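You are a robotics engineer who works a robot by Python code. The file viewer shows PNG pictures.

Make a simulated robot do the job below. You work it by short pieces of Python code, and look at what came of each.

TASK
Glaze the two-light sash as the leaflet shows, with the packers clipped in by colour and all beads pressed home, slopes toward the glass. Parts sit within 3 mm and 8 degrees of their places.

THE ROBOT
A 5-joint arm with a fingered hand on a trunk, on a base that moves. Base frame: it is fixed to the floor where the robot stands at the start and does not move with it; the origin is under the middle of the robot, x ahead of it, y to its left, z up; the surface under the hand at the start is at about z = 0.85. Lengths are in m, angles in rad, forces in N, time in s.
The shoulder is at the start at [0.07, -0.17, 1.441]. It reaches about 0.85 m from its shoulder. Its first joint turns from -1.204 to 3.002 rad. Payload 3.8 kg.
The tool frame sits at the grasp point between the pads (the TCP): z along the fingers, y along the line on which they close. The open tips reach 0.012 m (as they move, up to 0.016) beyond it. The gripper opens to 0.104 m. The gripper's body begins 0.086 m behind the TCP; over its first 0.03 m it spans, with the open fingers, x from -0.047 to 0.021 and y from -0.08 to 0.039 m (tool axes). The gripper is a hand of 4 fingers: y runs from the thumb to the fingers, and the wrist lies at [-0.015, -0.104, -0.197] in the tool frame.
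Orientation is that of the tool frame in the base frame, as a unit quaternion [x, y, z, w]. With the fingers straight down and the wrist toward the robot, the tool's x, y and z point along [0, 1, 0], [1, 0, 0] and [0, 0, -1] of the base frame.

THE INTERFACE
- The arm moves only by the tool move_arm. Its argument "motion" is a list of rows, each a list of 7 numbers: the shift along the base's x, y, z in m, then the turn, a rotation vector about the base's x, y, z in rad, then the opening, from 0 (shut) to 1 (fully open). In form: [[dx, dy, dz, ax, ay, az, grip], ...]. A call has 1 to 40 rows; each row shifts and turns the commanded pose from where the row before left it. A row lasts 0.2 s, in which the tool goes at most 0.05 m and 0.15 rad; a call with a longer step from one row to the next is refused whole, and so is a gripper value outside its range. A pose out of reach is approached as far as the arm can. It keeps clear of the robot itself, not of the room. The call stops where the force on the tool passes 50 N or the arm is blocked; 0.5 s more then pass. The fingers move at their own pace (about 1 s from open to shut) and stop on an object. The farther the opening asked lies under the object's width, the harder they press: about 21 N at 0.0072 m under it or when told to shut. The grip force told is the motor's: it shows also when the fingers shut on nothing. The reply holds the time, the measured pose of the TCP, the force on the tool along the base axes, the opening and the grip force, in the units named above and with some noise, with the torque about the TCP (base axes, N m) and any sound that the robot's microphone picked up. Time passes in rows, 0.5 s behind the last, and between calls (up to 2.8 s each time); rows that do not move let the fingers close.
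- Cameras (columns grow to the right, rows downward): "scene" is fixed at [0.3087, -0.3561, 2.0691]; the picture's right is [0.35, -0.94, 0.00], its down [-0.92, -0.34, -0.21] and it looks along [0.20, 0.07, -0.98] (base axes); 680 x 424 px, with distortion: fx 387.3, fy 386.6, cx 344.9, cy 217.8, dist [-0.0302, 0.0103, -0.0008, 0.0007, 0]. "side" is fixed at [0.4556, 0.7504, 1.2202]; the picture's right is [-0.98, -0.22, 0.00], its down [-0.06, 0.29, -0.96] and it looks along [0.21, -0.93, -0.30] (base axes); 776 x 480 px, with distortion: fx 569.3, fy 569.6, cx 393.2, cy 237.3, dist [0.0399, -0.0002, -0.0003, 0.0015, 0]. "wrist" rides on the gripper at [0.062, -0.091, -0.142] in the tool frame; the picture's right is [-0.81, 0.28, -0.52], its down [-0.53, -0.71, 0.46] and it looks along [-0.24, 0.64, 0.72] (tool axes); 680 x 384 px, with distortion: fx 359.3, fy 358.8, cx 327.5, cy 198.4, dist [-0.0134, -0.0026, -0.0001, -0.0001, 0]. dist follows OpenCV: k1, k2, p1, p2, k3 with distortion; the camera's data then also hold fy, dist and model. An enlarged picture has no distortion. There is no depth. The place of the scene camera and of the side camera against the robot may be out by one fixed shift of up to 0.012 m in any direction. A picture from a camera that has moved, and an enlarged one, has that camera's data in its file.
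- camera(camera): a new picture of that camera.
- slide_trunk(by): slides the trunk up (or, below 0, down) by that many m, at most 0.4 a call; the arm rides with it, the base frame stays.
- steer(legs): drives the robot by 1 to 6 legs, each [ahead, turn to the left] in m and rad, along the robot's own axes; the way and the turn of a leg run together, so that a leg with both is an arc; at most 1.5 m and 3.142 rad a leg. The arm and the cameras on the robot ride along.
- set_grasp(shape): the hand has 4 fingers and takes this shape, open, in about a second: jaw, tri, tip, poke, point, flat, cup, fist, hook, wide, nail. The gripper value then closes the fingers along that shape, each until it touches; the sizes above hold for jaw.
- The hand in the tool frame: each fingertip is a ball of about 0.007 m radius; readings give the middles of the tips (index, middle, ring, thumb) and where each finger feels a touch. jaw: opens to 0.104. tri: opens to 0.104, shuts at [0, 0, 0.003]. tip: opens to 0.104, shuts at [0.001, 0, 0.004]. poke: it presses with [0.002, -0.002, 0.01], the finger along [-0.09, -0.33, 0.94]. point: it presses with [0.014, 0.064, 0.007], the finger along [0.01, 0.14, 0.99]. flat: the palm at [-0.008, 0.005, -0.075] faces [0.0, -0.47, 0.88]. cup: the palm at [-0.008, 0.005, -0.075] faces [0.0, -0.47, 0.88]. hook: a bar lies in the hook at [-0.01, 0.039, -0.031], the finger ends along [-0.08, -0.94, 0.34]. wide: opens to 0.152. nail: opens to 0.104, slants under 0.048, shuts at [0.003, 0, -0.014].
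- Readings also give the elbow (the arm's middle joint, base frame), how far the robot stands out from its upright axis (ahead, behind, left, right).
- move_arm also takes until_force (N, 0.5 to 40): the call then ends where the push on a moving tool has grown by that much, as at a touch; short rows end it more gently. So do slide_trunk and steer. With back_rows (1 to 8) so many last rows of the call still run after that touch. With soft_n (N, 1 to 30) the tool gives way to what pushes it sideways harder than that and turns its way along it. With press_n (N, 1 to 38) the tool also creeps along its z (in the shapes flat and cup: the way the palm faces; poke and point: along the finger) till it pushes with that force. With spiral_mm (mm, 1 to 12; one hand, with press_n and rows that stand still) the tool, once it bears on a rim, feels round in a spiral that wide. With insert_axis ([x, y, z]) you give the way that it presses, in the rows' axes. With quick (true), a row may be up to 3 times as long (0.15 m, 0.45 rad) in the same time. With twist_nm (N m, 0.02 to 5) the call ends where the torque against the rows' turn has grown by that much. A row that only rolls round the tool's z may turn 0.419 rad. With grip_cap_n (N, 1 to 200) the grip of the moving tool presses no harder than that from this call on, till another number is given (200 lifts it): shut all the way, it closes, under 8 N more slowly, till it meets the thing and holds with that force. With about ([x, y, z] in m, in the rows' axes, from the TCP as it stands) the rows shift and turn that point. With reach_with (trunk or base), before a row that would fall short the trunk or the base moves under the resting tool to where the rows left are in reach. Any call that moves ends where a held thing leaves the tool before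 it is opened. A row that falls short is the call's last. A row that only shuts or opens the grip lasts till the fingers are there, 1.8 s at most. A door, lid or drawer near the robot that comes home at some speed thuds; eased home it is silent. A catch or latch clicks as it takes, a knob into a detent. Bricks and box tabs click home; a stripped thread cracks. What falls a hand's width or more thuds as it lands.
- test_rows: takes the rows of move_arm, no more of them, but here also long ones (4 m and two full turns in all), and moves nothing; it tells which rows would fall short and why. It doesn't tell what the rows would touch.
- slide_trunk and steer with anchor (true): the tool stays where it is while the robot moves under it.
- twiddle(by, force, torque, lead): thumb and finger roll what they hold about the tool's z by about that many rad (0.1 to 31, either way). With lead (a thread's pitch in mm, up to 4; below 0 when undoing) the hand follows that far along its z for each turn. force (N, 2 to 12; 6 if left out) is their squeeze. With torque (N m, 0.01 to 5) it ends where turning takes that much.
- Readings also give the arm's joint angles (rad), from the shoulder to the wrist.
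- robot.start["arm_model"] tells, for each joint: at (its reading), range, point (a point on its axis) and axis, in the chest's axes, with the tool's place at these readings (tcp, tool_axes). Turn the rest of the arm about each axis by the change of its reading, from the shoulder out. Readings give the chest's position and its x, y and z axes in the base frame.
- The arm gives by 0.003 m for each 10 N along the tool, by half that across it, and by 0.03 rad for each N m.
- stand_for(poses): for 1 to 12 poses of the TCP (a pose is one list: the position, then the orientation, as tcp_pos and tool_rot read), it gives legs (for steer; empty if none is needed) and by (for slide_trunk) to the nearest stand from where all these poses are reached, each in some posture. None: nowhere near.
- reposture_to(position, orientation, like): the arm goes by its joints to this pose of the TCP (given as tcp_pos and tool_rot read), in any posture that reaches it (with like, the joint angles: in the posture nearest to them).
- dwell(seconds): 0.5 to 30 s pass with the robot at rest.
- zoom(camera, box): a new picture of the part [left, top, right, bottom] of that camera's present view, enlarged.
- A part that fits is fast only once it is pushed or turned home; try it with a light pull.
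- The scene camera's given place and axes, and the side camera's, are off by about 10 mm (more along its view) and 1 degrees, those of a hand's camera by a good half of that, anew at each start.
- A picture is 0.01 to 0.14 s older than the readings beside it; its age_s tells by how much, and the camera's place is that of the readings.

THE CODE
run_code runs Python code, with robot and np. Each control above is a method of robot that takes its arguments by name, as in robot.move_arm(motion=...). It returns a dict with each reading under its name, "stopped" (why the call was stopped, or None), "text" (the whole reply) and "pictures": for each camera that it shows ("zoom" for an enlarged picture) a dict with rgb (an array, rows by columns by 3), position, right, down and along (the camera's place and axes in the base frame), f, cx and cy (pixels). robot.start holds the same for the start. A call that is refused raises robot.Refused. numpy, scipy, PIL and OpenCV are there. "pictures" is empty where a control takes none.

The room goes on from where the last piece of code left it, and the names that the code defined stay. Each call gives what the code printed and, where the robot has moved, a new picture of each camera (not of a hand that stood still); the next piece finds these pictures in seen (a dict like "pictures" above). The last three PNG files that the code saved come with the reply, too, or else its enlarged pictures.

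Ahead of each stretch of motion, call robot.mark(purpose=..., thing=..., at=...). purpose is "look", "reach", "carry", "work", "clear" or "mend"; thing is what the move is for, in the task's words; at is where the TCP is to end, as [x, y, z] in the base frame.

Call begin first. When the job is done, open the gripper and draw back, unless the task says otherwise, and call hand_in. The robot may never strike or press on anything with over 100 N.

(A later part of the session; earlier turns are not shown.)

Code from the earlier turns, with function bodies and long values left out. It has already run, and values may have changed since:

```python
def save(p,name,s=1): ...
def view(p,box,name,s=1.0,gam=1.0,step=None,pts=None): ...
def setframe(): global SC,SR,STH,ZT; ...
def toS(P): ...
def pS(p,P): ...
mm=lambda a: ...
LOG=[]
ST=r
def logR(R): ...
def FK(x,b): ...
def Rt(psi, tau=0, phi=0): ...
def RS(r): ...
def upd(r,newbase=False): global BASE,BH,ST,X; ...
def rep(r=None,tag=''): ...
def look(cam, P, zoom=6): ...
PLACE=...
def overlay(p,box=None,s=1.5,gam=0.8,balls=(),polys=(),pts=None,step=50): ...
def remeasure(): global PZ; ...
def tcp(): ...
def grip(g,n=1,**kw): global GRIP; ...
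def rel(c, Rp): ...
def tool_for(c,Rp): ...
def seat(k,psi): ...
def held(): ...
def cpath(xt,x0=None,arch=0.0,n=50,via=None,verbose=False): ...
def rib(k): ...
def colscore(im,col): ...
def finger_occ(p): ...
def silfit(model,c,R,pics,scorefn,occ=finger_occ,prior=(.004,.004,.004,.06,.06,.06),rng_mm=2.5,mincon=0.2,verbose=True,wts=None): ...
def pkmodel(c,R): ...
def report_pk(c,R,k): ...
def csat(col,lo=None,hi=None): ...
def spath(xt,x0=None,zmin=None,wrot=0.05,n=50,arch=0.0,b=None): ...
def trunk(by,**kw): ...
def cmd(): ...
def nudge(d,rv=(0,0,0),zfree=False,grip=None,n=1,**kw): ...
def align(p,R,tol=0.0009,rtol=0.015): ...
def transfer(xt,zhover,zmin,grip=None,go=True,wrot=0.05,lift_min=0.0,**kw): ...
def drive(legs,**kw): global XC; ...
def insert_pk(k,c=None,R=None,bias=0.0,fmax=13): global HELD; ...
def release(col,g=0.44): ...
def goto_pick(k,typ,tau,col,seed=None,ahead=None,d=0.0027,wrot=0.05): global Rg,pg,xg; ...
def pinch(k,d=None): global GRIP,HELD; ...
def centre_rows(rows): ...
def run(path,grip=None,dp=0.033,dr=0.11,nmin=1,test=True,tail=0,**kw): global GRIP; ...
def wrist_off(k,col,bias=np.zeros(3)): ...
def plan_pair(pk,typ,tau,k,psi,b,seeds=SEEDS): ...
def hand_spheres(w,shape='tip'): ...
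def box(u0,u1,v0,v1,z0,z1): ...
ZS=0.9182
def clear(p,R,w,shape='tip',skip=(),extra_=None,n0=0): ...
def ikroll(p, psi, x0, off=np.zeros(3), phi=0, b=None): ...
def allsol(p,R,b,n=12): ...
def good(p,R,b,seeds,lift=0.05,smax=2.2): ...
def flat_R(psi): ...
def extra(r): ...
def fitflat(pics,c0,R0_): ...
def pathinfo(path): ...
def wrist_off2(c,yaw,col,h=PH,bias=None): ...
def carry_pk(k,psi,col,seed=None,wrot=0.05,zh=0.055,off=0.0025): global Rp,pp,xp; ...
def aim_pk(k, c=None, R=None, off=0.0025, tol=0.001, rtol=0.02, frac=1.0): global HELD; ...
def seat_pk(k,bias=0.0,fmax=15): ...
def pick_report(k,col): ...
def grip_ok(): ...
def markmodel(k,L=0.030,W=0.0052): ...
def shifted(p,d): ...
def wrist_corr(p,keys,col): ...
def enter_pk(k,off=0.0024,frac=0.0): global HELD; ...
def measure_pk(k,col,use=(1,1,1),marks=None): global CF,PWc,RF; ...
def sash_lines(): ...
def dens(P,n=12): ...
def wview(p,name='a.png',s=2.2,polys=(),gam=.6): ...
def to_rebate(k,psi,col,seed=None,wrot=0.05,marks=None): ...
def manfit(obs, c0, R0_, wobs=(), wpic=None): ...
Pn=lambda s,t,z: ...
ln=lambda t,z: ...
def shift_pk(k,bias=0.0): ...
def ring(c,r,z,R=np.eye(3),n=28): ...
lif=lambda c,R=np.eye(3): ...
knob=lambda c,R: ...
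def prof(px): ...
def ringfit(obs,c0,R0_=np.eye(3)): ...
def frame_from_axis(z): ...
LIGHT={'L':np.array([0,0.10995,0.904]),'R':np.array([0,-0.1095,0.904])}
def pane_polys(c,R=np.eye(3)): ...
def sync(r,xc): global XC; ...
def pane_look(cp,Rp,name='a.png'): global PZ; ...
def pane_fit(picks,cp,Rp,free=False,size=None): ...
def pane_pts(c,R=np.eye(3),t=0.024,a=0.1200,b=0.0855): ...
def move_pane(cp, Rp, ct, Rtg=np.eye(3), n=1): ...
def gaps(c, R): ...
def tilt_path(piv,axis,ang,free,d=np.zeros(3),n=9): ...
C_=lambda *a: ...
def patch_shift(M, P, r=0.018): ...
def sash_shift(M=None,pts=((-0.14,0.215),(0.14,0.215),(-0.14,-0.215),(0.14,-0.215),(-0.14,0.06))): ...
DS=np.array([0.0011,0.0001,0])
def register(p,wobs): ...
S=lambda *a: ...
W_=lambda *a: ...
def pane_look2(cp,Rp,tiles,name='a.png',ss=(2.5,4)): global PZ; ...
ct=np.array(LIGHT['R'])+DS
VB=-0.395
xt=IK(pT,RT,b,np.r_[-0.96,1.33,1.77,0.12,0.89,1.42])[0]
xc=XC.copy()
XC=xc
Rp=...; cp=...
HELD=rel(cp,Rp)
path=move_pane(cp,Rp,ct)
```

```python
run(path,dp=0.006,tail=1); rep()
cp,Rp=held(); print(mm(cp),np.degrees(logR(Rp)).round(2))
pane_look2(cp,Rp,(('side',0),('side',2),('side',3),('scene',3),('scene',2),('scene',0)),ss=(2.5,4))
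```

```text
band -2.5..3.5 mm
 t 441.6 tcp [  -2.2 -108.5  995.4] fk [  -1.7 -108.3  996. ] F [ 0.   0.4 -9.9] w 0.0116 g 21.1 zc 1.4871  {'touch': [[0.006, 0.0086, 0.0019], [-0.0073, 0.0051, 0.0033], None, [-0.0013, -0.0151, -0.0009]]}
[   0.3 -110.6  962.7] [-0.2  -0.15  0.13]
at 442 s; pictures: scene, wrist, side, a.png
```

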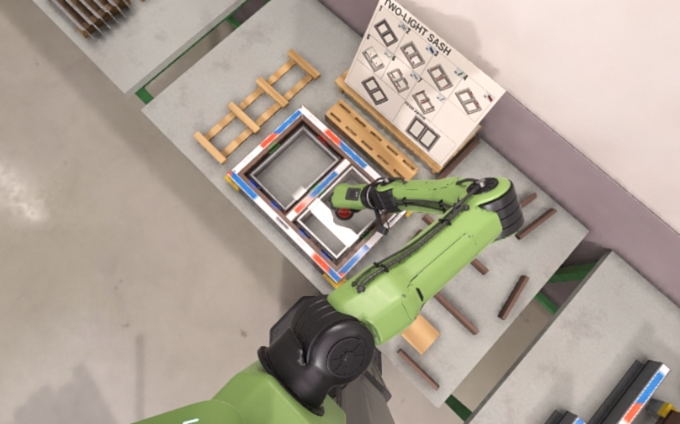

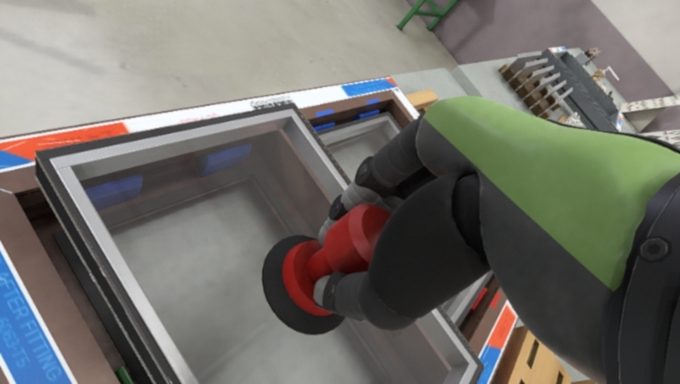

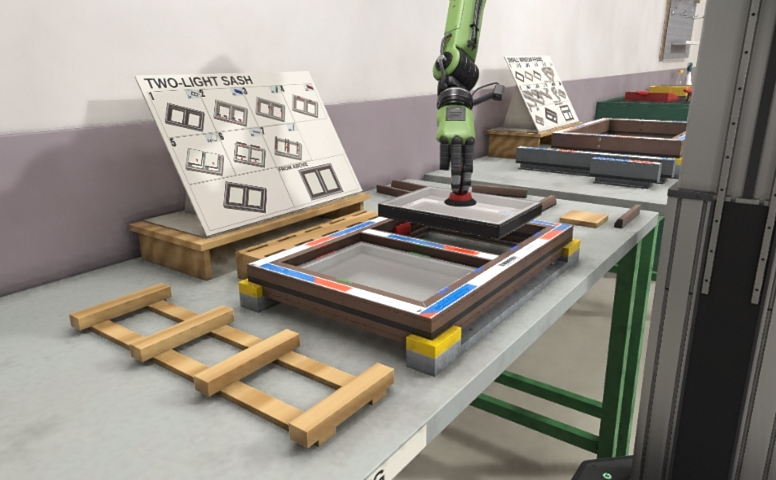

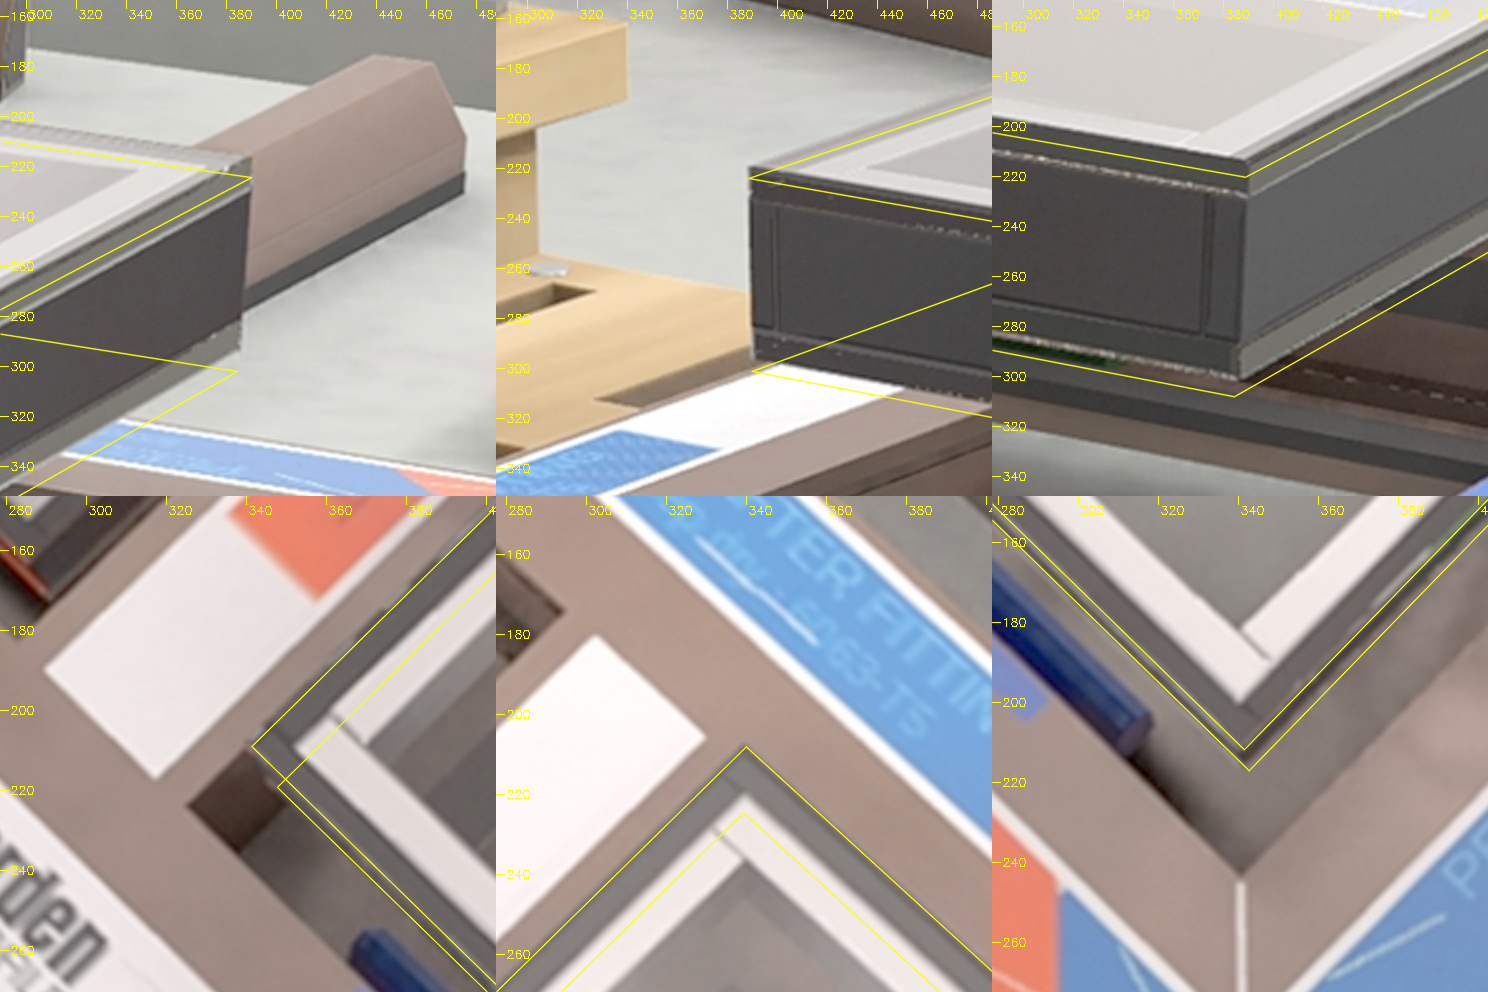

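```python
cp,Rp=pane_fit({('side',0,0):(251,157),('side',0,4):(240,349),('side',2,2):(749,167),('side',2,6):(753,359),('side',3,3):(1248,160),('side',3,7):(1241,380),('scene',3,3):(248,742),('scene',2,2):(746,746),('scene',0,0):(1241,745)},cp,Rp)
HELD=rel(cp,Rp); print(mm(HELD[0]),np.degrees(logR(HELD[1]@Rt(120))).round(2)); print(mm(pane_pts(cp,Rp)))
print(gaps(cp-DS,Rp)); print(ct)
```

```text
res [ 0.4 -0.2  0.   0.1  0.   0.   0.   0.1 -0.1 -0.  -0.4 -0.1  0.   0.2 -0.1 -0.4  0.1  0.3] pane [   0.1 -110.5  964.7] rot [-0.47 -0.03  0.13] size [240. 171.]
[-0.5 -5.  30.8] [ 4.3   0.65 -0.  ]
[[-119.7 -196.3  965.3]
 [ 120.3 -195.8  965.5]
 [ 119.9  -24.8  964.1]
 [-120.1  -25.3  963.9]
 [-119.7 -196.5  941.3]
 [ 120.3 -196.   941.5]
 [ 119.9  -25.   940.1]
 [-120.1  -25.5  939.9]]
{'b3': [(3.5, 940), (3.4, 940)], 'b4': [(3.7, 941), (3.6, 941)], 'r2': [(5.5, 941), (5.6, 941)], 'g3': [(5.8, 940), (5.7, 940)], 'g4': [(3.0, 941), (3.1, 941)]}
[ 0.0011 -0.1094  0.904 ]
at 442 s; pictures: none, as the robot has not moved
```

```python
trunk(-0.069,until_force=16); rep(); print(ST['text'][:600])
cp,Rp=held(); print(mm(cp),np.degrees(logR(Rp)).round(2))
pane_look2(cp,Rp,(('side',0),('side',1),('side',2),('scene',3),('scene',2),('scene',0)),ss=(2.5,4))
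```

```text
t 445.4 tcp [  -0.9 -106.2  949.9] fk [   0.  -106.9  950.1] F [-0.2  1.4 -8.7] w 0.0128 g 20.5 zc 1.4407 the force on the tool changed by as much as was asked; the commanded pose is now the measured one {'touch': [[0.0057, 0.0062, 0.0032], [-0.007, 0.0057, 0.0032], None, [-0.0014, -0.0149, 0.0005]]}
time_s: 445.4
tcp_pos: [0.5524, -0.2506, 0.9499]
tool_rot: [-0.056, 0.998, 0.034, 0.003]
contact_force: [0.4, 1.4, -8.7]
torque: [0.09, 0.01, 0.01]
gripper_width: 0.0128
finger_force: 20.5
shape: tri
fingertips: [[0.0089, 0.0103, 0.003], [-0.0103, 0.009, 0.0044], [-0.0249, -0.0038, -0.066], [-0.0005, -0.019, 0.0028]]
touch: [[0.0057, 0.0062, 0.0032], [-0.007, 0.0057, 0.0032], -, [-0.0014, -0.0149, 0.0005]]
joint angles: [-1.0, 1.347, 0.0, 1.768, 0.0, 0.14, 0.915]
elbow: [0.5379, -0.5211, 1.3747]
trunk travel left (down, up): [-0.891, 0.049]
robot x, y, heading: [0.0718, -0.3424, 1.164]
stands 
[   1.7 -108.6  919. ] [-0.42 -0.14  0.12]
at 445 s; pictures: scene, wrist, side, a.png
```

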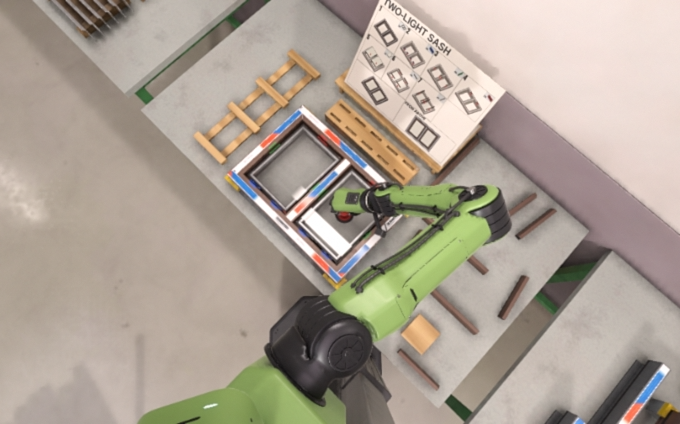

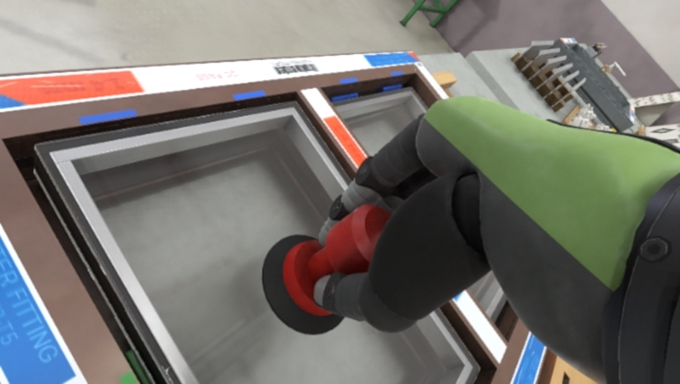

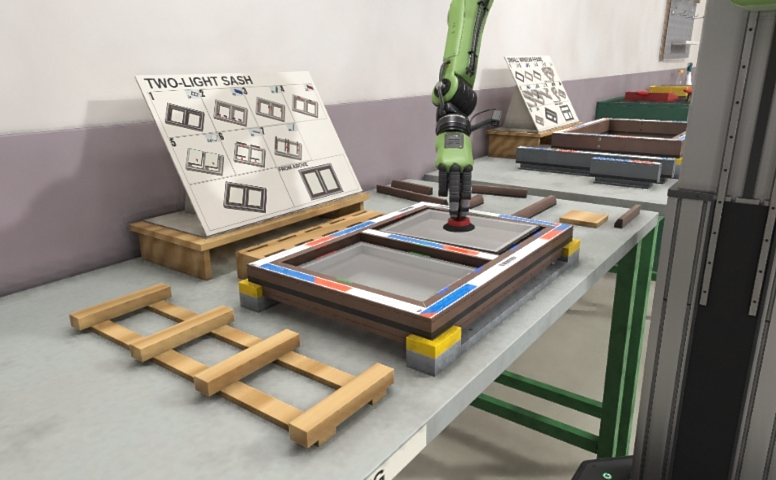

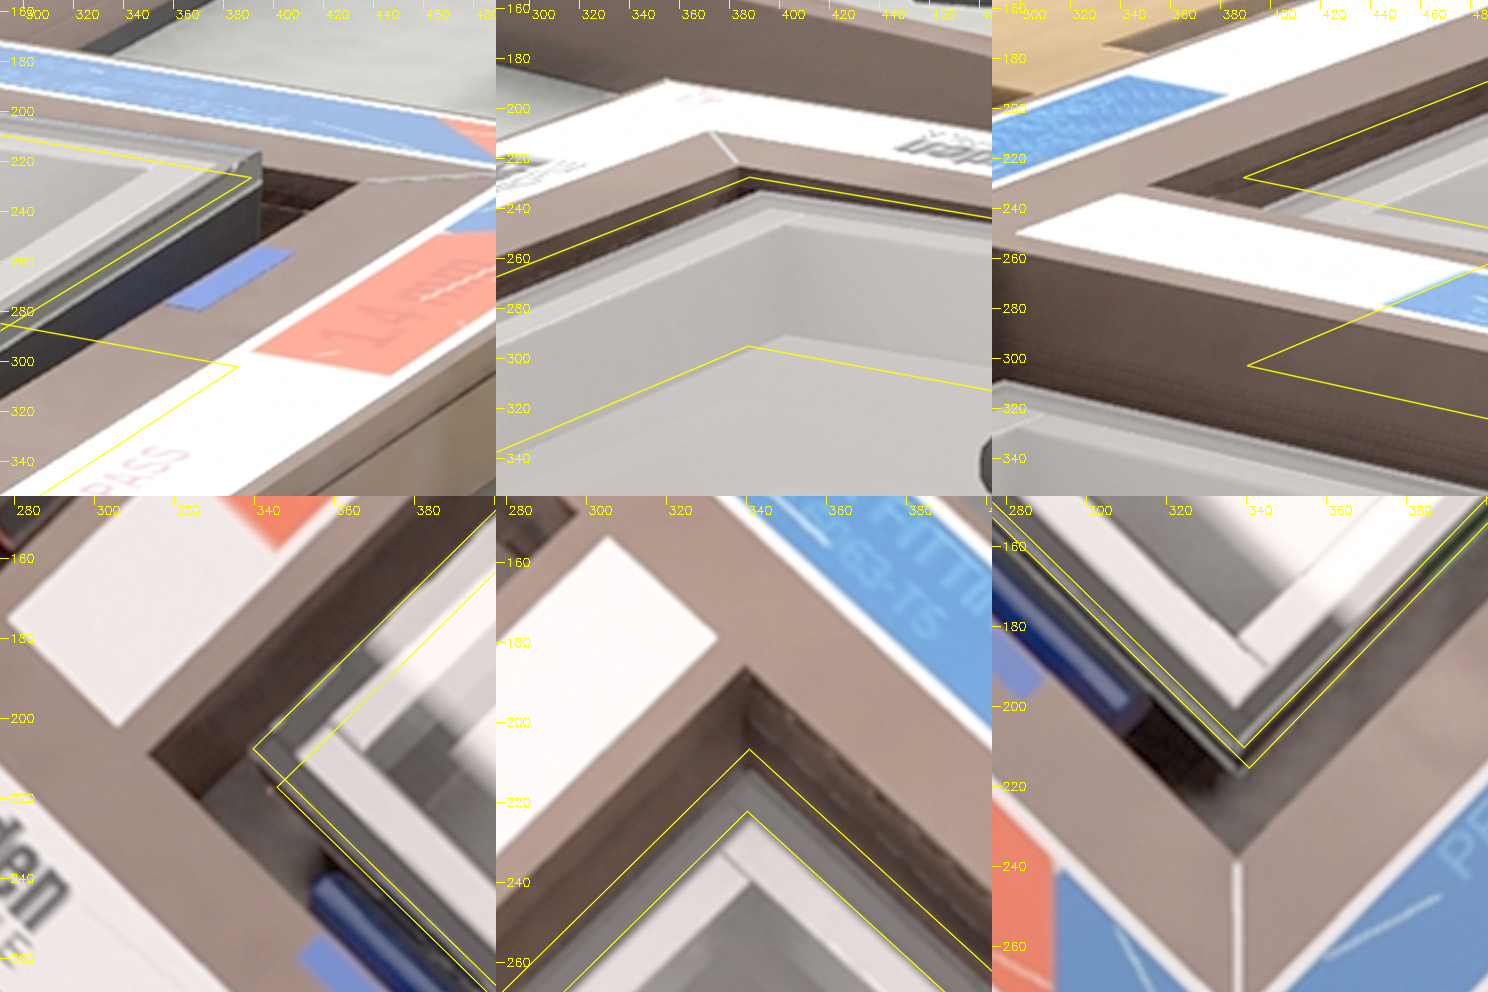

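```python
cp,Rp=pane_fit({('side',0,0):(262,149),('side',1,1):(760,192),('scene',3,3):(246,748),('scene',2,2):(750,768),('scene',0,0):(1236,747)},cp,Rp)
print(mm(pane_pts(cp,Rp))); print(gaps(cp-DS,Rp))
print({k:mm(np.array(v)) for k,v in PLACE.items()})
ims=[]
for P in([-0.125,-0.06,0.904],[-0.125,-0.16,0.904]):
    p=look('scene',np.array(P)); u,v=pS(p,P)[0]; ims.append(overlay(p,[int(u)-70,int(v)-70,int(u)+70,int(v)+70],s=5,gam=.55,step=20))
p=look('wrist',np.array([-0.125,-0.11,0.904]),2); save(np.hstack(ims),'a.png'); view(p,[0,0,680,384],'b.png',2,.6)
```

```text
res [-0.1 -0.  -0.1  0.   0.1 -0.1 -0.1 -0.  -0.2  0.2] pane [   0.8 -108.9  918.5] rot [-1.27  1.29 -0.11] size [240. 171.]
[[-119.3 -194.1  923.1]
 [ 120.6 -194.6  917.7]
 [ 120.9  -23.7  913.9]
 [-119.   -23.1  919.3]
 [-119.9 -194.6  899.2]
 [ 120.1 -195.2  893.8]
 [ 120.4  -24.2  890. ]
 [-119.6  -23.7  895.4]]
{'b3': [(3.8, 897), (3.9, 896)], 'b4': [(3.6, 899), (3.7, 898)], 'r2': [(5.5, 892), (5.4, 891)], 'g3': [(4.4, 893), (4.5, 892)], 'g4': [(4.4, 897), (4.3, 896)]}
{'b1': array([-124.6,  158. ]), 'b2': array([-124.6,   61.8]), 'b3': array([-124.6,  -61.2]), 'b4': array([-124.6, -157.1]), 'g1': array([  0. , 199.9]), 'g2': array([ 0., 20.]), 'g3': array([  0. , -19.6]), 'g4': array([   0. , -199.4]), 'r1': array([124.6, 110. ]), 'r2': array([ 124.6, -109.5])}
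at 445 s; pictures: a.png, b.png
```

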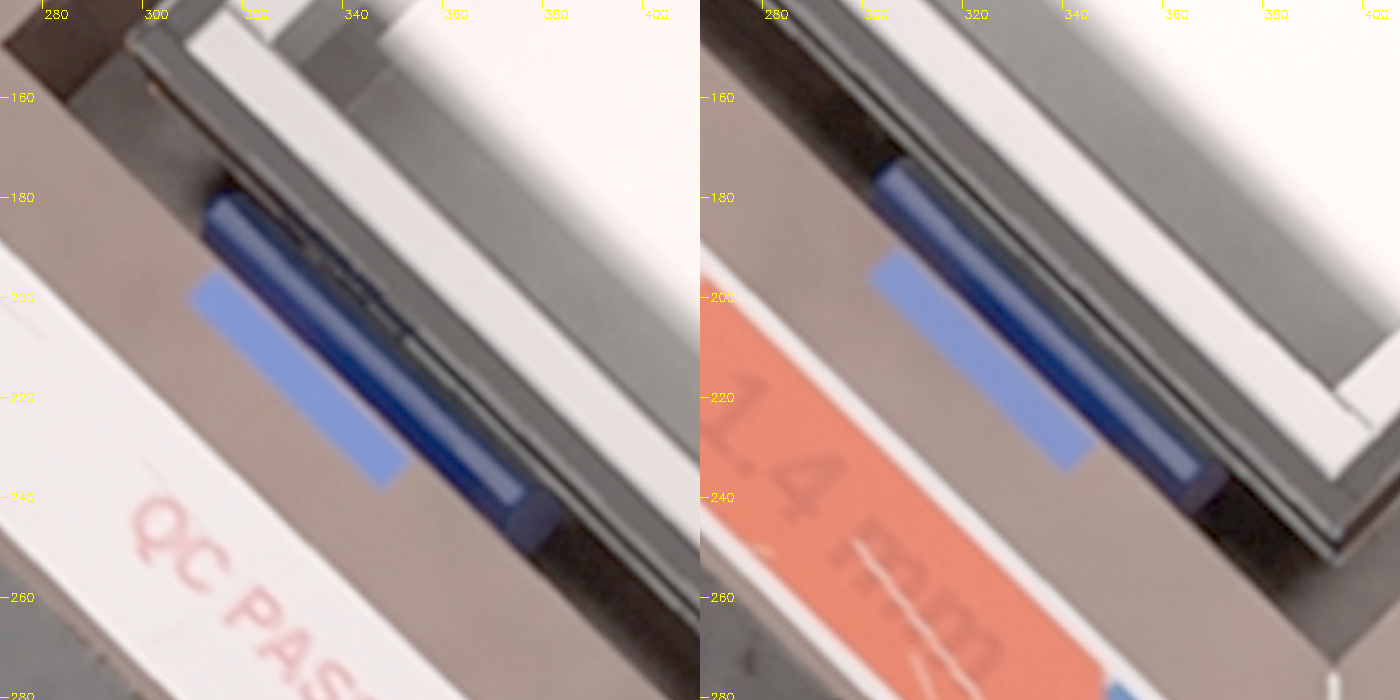

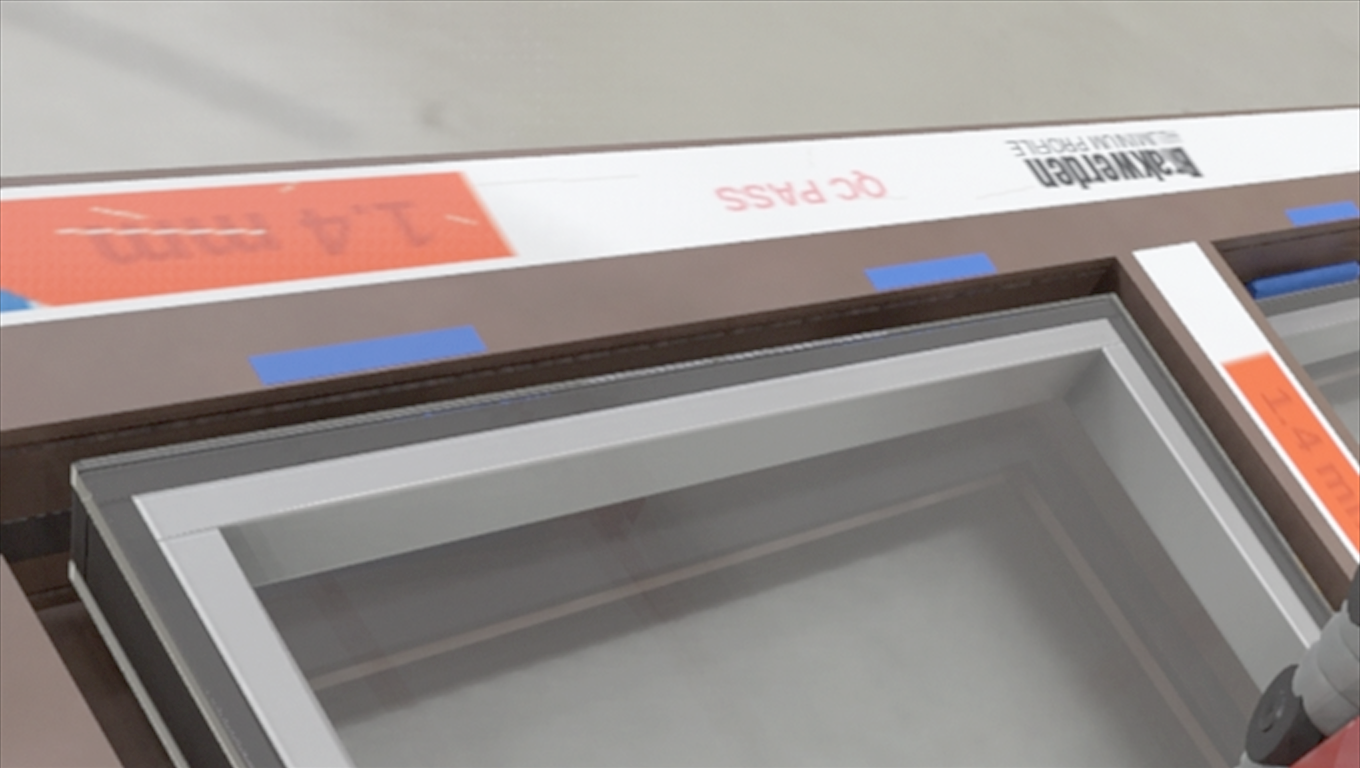

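```python
HELD=rel(cp,Rp)
path=move_pane(cp,Rp,ct+[0.0002,0,0]); print(mm(cmd()[0]))
for x in path[[0,3,-1]]:
    p,R=FK(x,BASE)[:2]; c=cp+(p-cmd()[0])+(R-cmd()[1])@HELD[0]; Q=R@cmd()[1].T@Rp; print(mm(c),gaps(c-DS,Q))
```

```text
move [-0.2 -1.2  0. ] [ 1.27 -1.29  0.11]
{'zmin': 0.947, 'zmax': 0.95, 'end': [-0.2, -108.1, 946.6], 'clear': 0.151, 'tilt': 5.1, 'jump': 0.007}
[   0.  -106.9  950.1]
[   0.8 -108.9  918.5] {'b3': [(3.8, 897), (3.9, 896)], 'b4': [(3.6, 899), (3.7, 898)], 'r2': [(5.5, 892), (5.4, 891)], 'g3': [(4.4, 893), (4.5, 892)], 'g4': [(4.4, 897), (4.3, 896)]}
[   1.  -109.1  917.1] {'b3': [(4.2, 894), (4.3, 894)], 'b4': [(4.1, 895), (4.2, 895)], 'r2': [(5.0, 892), (4.9, 891)], 'g3': [(4.4, 892), (4.5, 892)], 'g4': [(4.4, 894), (4.3, 894)]}
[   1.3 -109.4  915.1] {'b3': [(4.8, 891), (4.8, 891)], 'b4': [(4.8, 891), (4.8, 891)], 'r2': [(4.4, 891), (4.4, 891)], 'g3': [(4.4, 891), (4.4, 891)], 'g4': [(4.4, 891), (4.4, 891)]}
at 445 s; pictures: none, as the robot has not moved
```

```python
run(path,nmin=2,tail=1,until_force=12); rep()
cp,Rp=held(); print(mm(cp),np.degrees(logR(Rp)).round(2))
pane_look2(cp,Rp,(('side',0),('side',1),('side',2),('scene',3),('scene',2),('scene',0)),ss=(2.5,4))
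```

```text
t 446.1 tcp [  -0.9 -108.6  944.7] fk [  -0.4 -108.9  945.4] F [-0.1  0.6 -9.4] w 0.0128 g 21.1 zc 1.4401  {'touch': [[0.0049, 0.007, 0.0034], [-0.0067, 0.0059, 0.0034], None, [-0.0012, -0.0149, -0.0018]]}
[   1.3 -110.3  913.6] [ 0.23  0.12 -0.05]
at 446 s; pictures: scene, wrist, side, a.png
```

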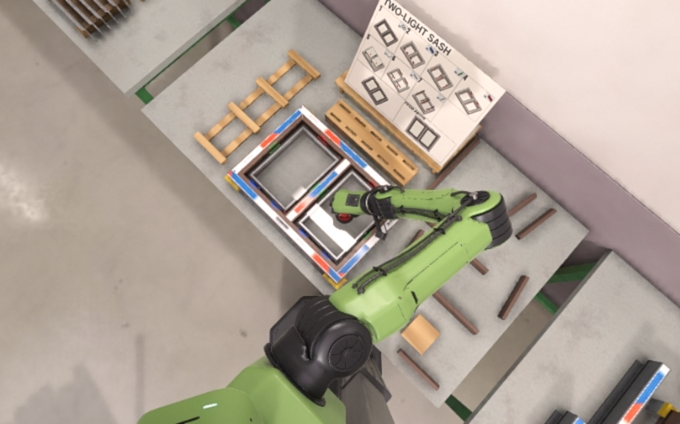

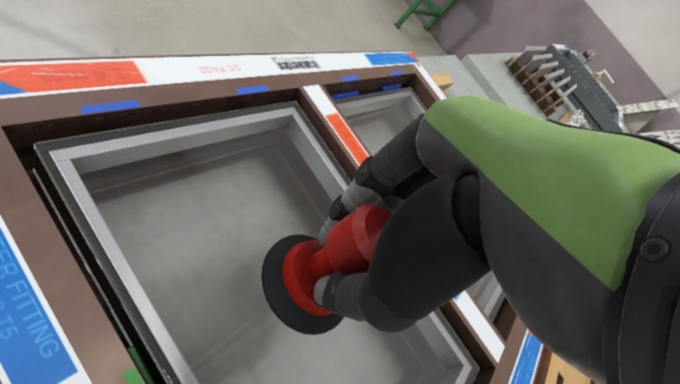

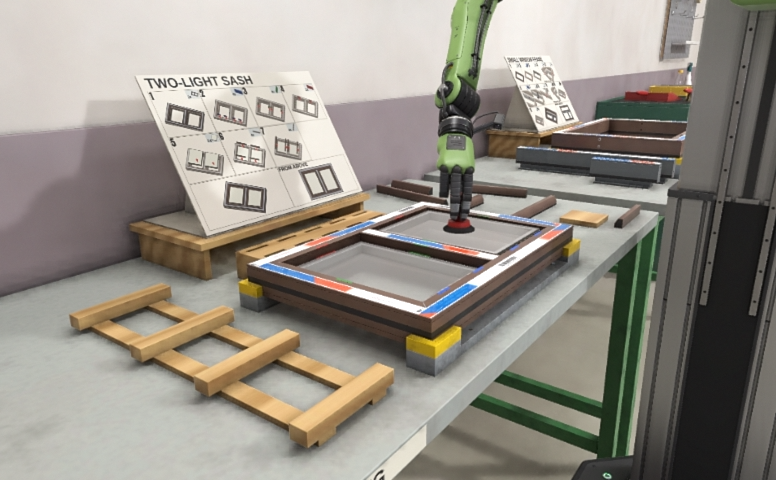

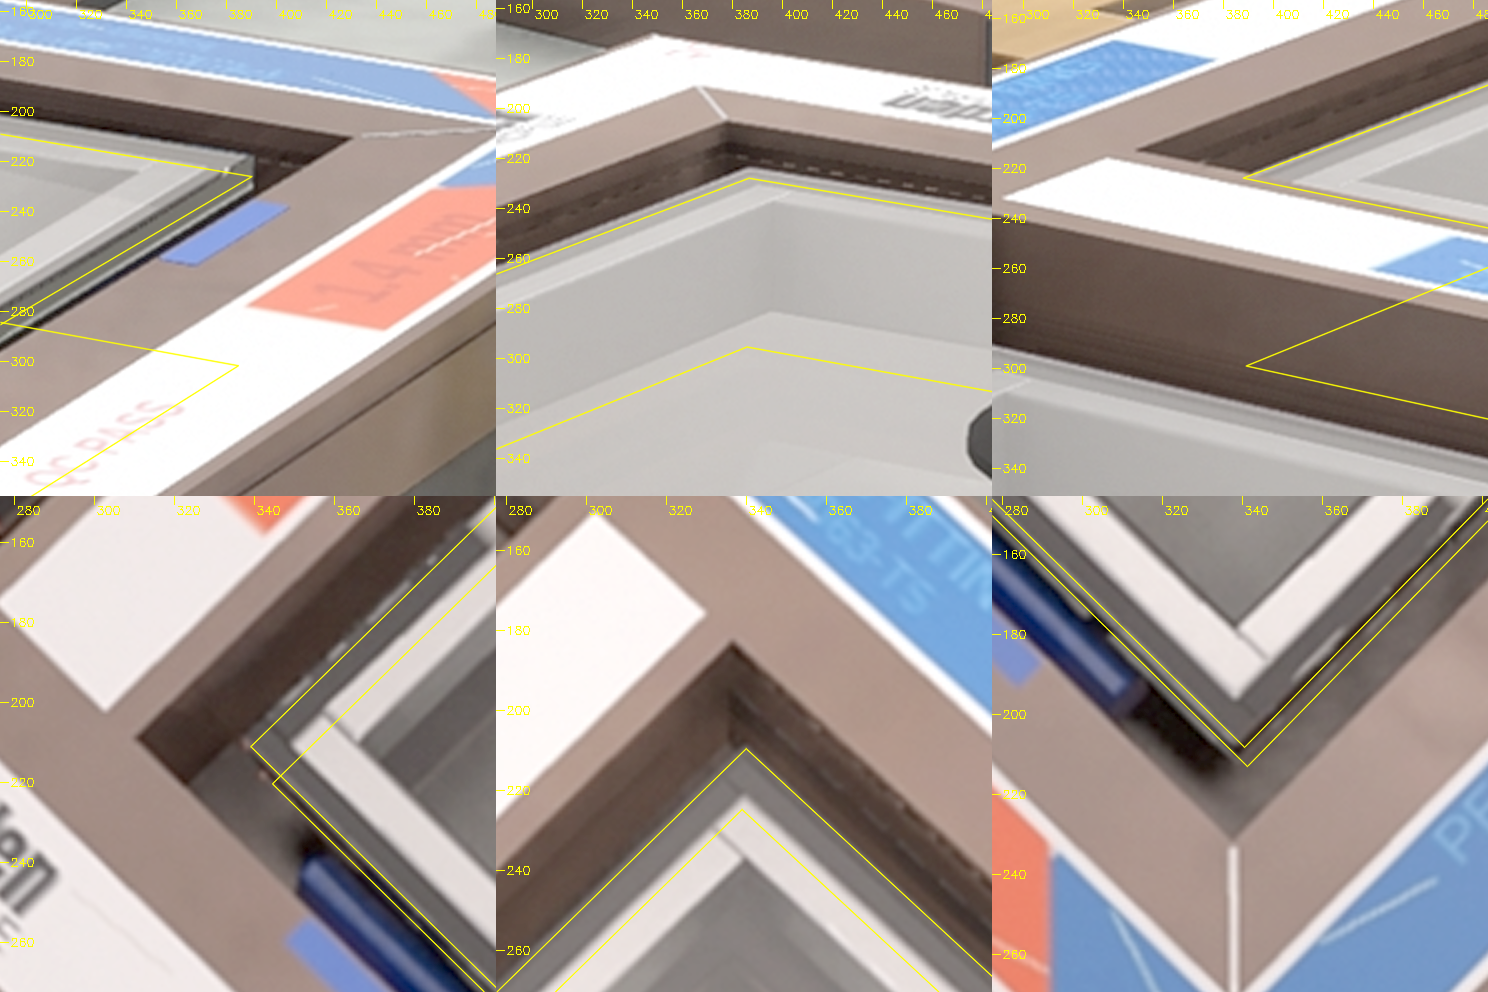

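```python
trunk(-0.018,until_force=18); rep()
cp,Rp=held(); print(mm(cp),np.degrees(logR(Rp)).round(2))
cq=ct+[0,0,0.0005]
pane_look2(cq,np.eye(3),(('side',0),('side',1),('scene',1),('scene',3),('scene',2),('scene',0)),ss=(2.5,4))
```

```text
t 447.7 tcp [  -1.  -107.9  937. ] fk [  -0.5 -107.9  937.5] F [ 0.7 -0.3 -2.8] w 0.0113 g 20.3 zc 1.4312 the force on the tool changed by as much as was asked; the commanded pose is now the measured one {'touch': [[0.0075, 0.0061, 0.0026], [-0.0071, 0.0052, 0.0022], None, [0.0001, -0.0133, -0.0006]]}
[   1.  -109.6  905.8] [-0.03  0.37 -0.03]
at 448 s; pictures: scene, wrist, side, a.png
```

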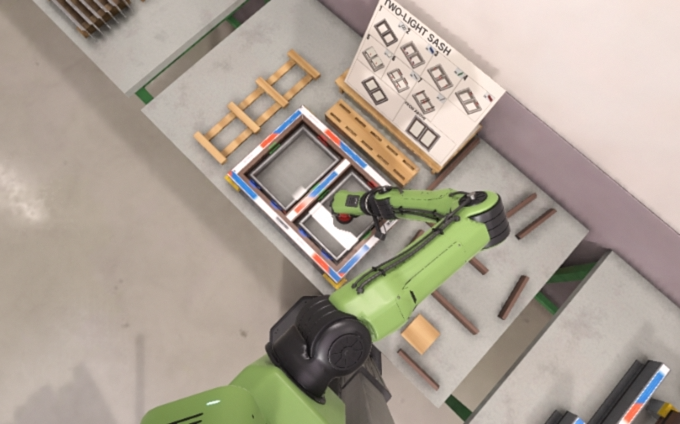

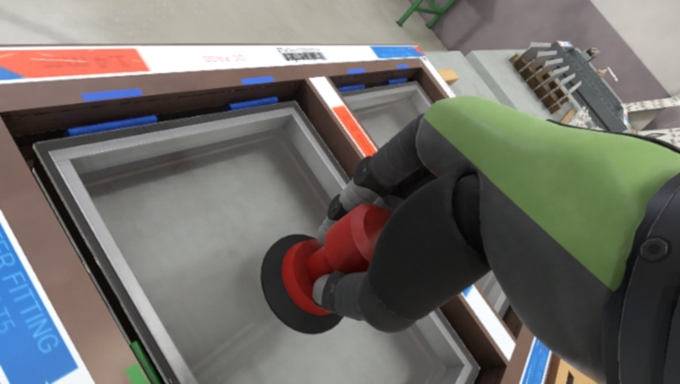

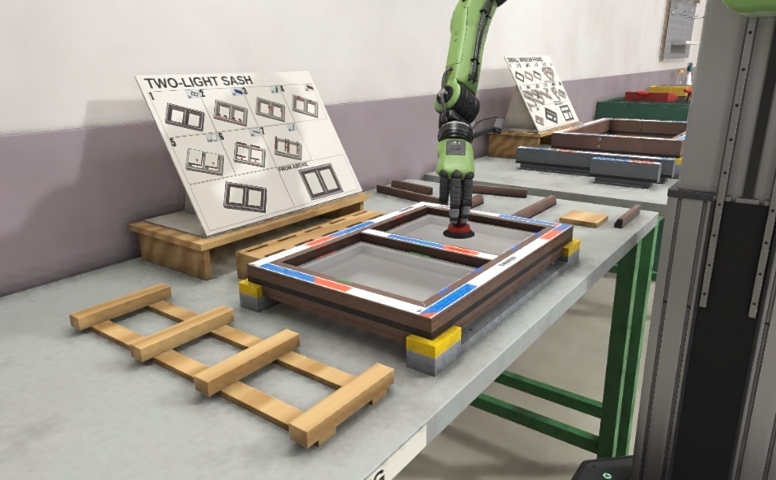

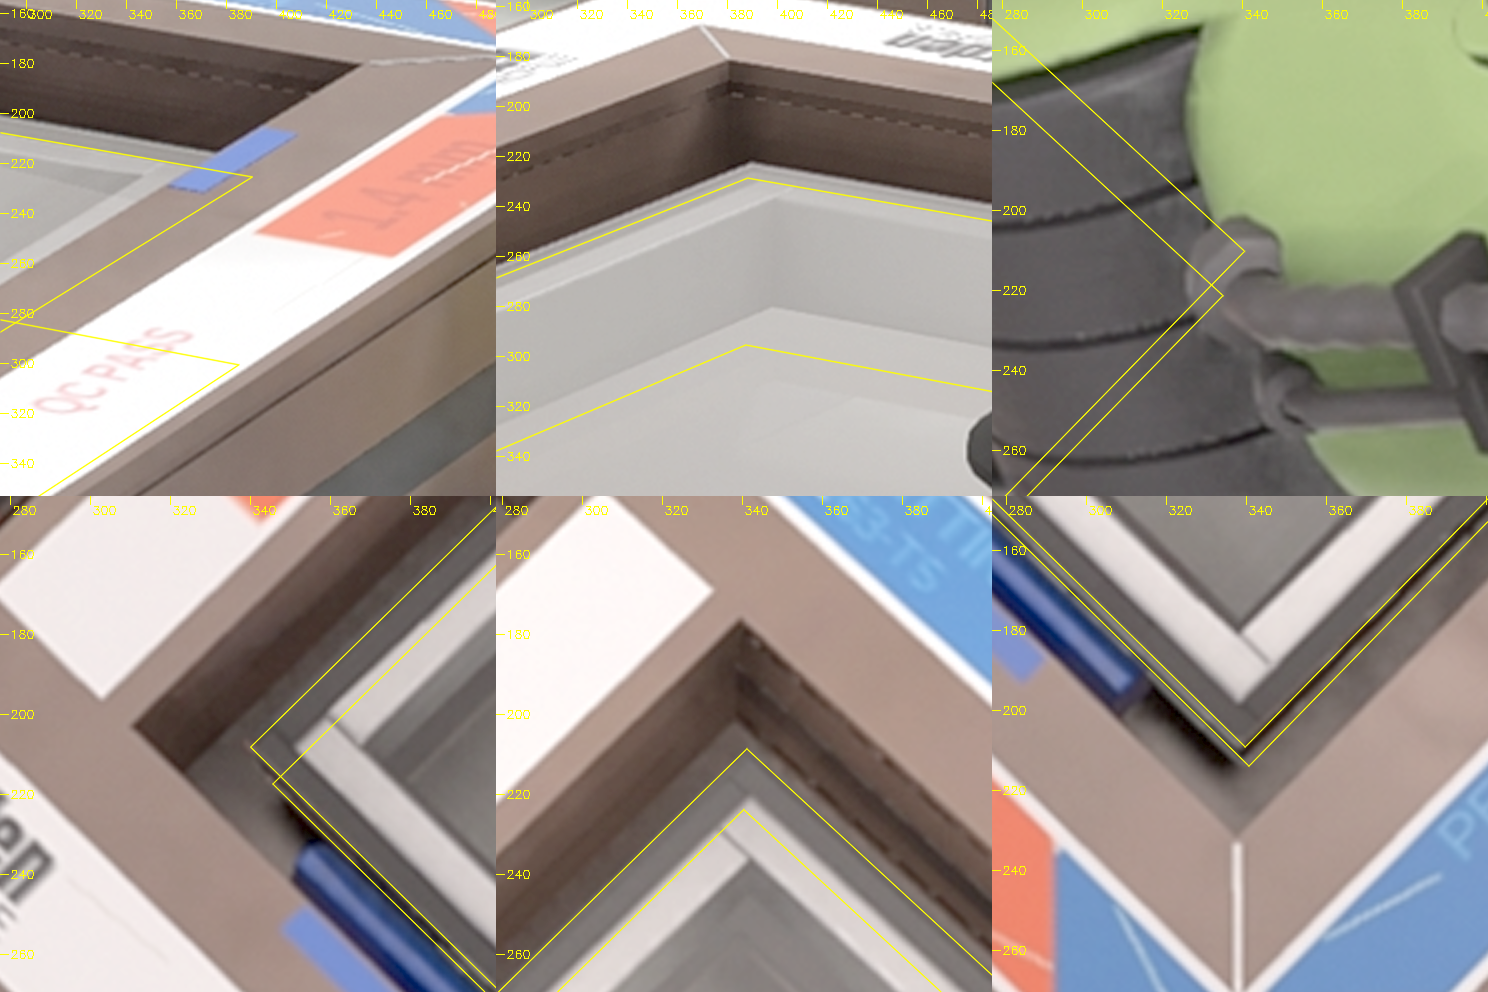

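```python
cL=np.array(LIGHT['L'])+DS+[0,0,0.0005]
ims=[]
for c in(cL,cq):
    row=[]
    P=pane_pts(c)
    for Q in (P[1],(P[0]*.7+P[1]*.3),(P[2]*.7+P[1]*.3)):
        p=look('side',Q); u,v=pS(p,Q)[0]; row.append(overlay(p,[int(u)-83,int(v)-83,int(u)+83,int(v)+83],s=3,gam=.6,step=20,polys=[dens(P[:4],1)]+[dens(np.array([[-.1293,np.sign(c[1])*.015,ZS],[.1293,np.sign(c[1])*.015,ZS],[.1293,np.sign(c[1])*.2044,ZS],[-.1293,np.sign(c[1])*.2044,ZS]])+DS,1)]))
    ims.append(np.hstack(row))
save(np.vstack(ims),'a.png')
```

```text
at 448 s; pictures: a.png
```

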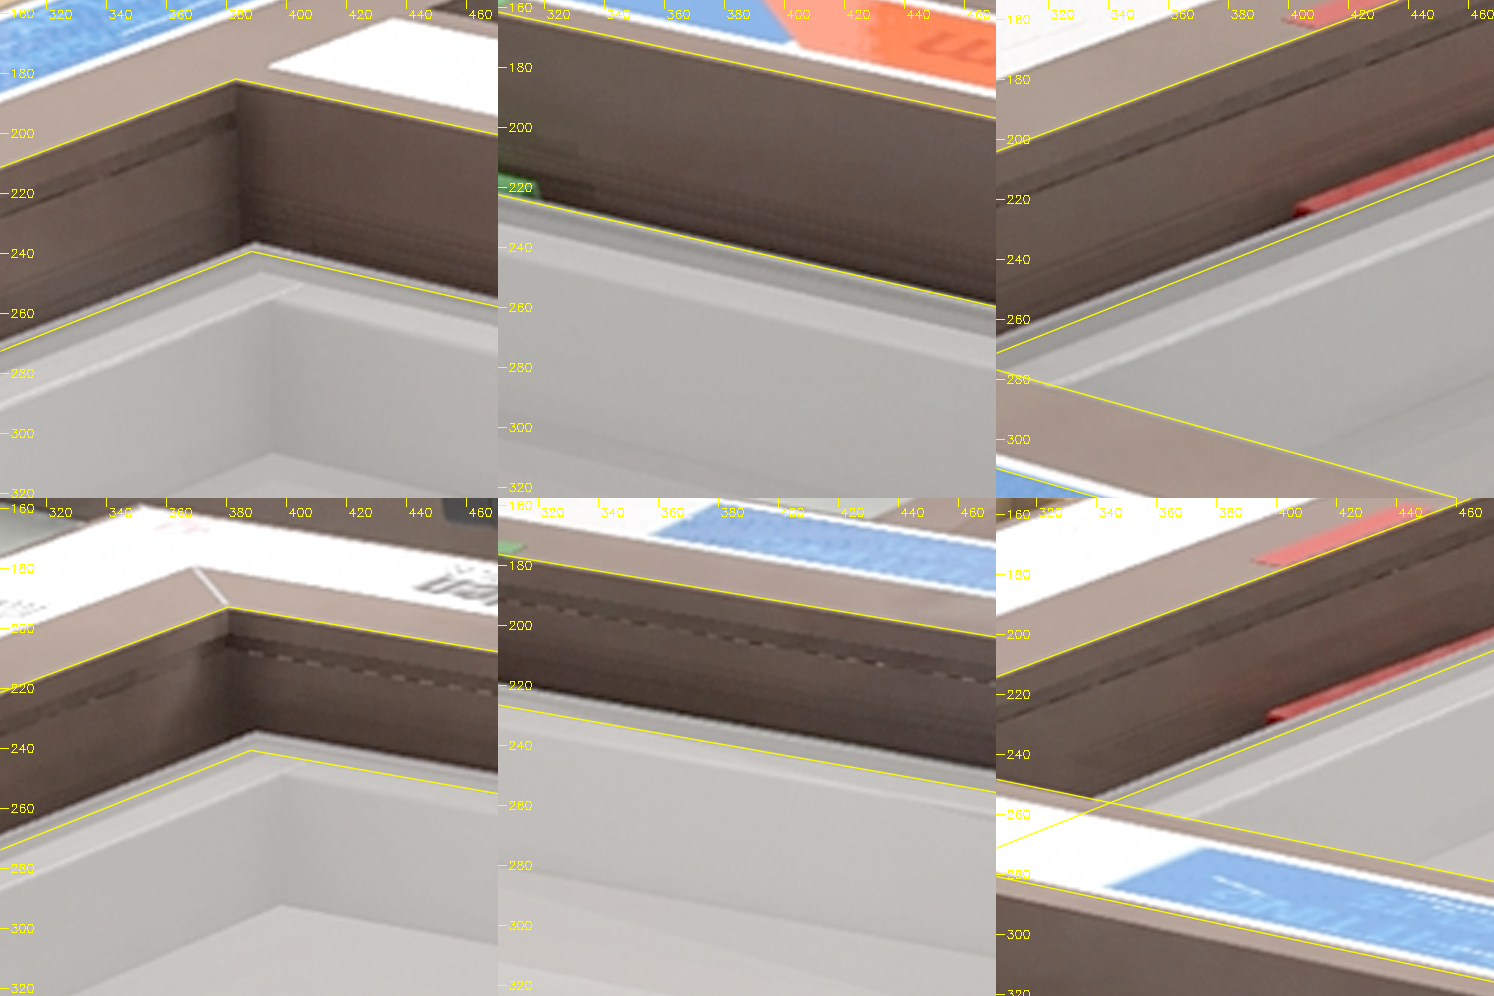

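```python
trunk(-0.007,until_force=13); rep()
for l in LOG[-32:-20]: print(l['time_s'],mm(toS(l['tcp_pos'])),(SR.T@np.array(l['contact_force'])).round(1),(SR.T@np.array(l['torque'])).round(2),np.degrees(logR(RS(l)@Rt(120).T)).round(1))
cup=np.array([0.0014,-0.1094,0.9045])
for al in range(0,360,30):
    a=np.radians(al); dirv=np.array([np.cos(a),np.sin(a),0]); ax=np.cross([0,0,1],dirv)
    print(al,end=' '); P_=tilt_path(cup+0.029*dirv,ax,np.radians(30),np.array([0,0,1.])); print('    ',P_[-1].round(2),pathinfo(P_)['clear'])
```

```text
t 448.7 tcp [   0.5 -108.3  937.4] fk [   0.3 -108.3  936.8] F [-1.1  0.2 -8.7] w 0.0106 g 20.4 zc 1.4312 the force on the tool changed by as much as was asked; the commanded pose is now the measured one {'touch': [[0.0073, 0.0072, 0.0033], [-0.0071, 0.005, 0.0024], None, [-0.0001, -0.0142, -0.0002]]}
396.7 [  2.6 112.7 951.1] [ 0.9 -0.5 -4.9] [ 0.11  0.12 -0.04] [  7.4  -4.  -16.2]
397.4 [  3.3 112.7 955.2] [-0.7  0.4 -8.6] [ 0.06 -0.04 -0.01] [  7.2  -4.1 -15.9]
398.6 [  5.1 111.7 955.6] [-4.5  0.6 -8.1] [ 0.01  0.02 -0.08] [  7.4  -3.7 -14.6]
399.2 [  4.6 111.5 955.7] [-1.1  0.4 -9. ] [ 0.02  0.03 -0.07] [  7.4  -3.7 -14.4]
401.3 [  1.7 113.2 939. ] [-1.  -0.1 -6.2] [ 0.03 -0.01  0.  ] [  7.4  -3.9 -14.4]
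402.6 [  0.7 114.5 937.8] [-0.1 -2.5 -5. ] [-0.02  0.05  0.03] [  7.3  -3.9 -14.3]
403.6 [  1.3 115.5 942.8] [-1.1 -2.2 -9.2] [0.01 0.   0.05] [  7.2  -3.8 -14.3]
404.3 [  1.3 115.7 938.5] [ 1.3 -8.   9. ] [-0.11 -0.03  0.01] [  7.2  -4.  -14.2]
406.9 [  6.1 113.8 940.8] [-5.3 -2.2  2.4] [-0.17 -0.24  0.02] [  5.9  12.6 -14.8]
408.1 [  9.7 111.9 949.1] [-4.7 -2.6 -7.9] [-0.12 -0.14 -0.05] [  5.8  12.9 -15. ]
408.9 [  7.2 111.8 940.2] [-7.9 -1.9 -3.1] [-0.21 -0.21 -0.03] [  5.8  12.6 -14.9]
411.6 [ 20.5 112.7 944.3] [1.  0.2 0.7] [-0.01 -0.02 -0.01] [ 16.6  23.7 -12.8]
0 extra -17.6 0.0 [20.2 -0.  10.7]
     [-0.83  1.09  1.4   0.68  1.24  1.43] 0.11
30 extra -31.5 0.0 [17.4 10.1 10.4]
     [-0.91  1.22  1.56  0.37  1.56  1.43] 0.132
60 extra -54.3 0.0 [10.  17.3 10. ]
     [-1.01  1.39  1.78 -0.09  1.99  1.43] 0.141
90 extra -95.6 0.0 [-0.  19.9  9.6]
     [-1.33  1.93  1.98 -0.59  3.13  1.43] 0.141
120 extra 14.3 0.00093 [-10.1  17.3   8.9]
     [-1.32  2.13  1.88 -0.17  1.35  1.43] 0.141
150 extra 82.4 0.0 [-17.2   9.9   9.4]
     [-1.29  1.94  1.89  0.06 -0.09  1.43] 0.141
180 extra 33.3 3e-05 [-19.9  -0.    9.6]
     [-1.03  1.32  2.01 -0.19  0.09  1.43] 0.141
210 extra 45.5 0.0 [-17.3 -10.   10. ]
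     [-1.04  1.29  1.73  0.44 -0.08  1.43] 0.138
240 extra 31.7 0.0 [-10.  -17.4  10.4]
     [-0.96  1.13  1.56  0.71  0.08  1.43] 0.115
270 extra 18.3 0.0 [  0.  -20.2  10.7]
     [-0.87  1.03  1.41  0.88  0.32  1.43] 0.097
300 extra 6.1 0.0 [ 10.1 -17.5  10.9]
     [-0.81  0.99  1.32  0.94  0.62  1.43] 0.09
330 extra -5.6 0.0 [ 17.5 -10.1  10.9]
     [-0.79  1.02  1.31  0.87  0.93  1.43] 0.094
at 449 s; pictures: scene, wrist, side
```

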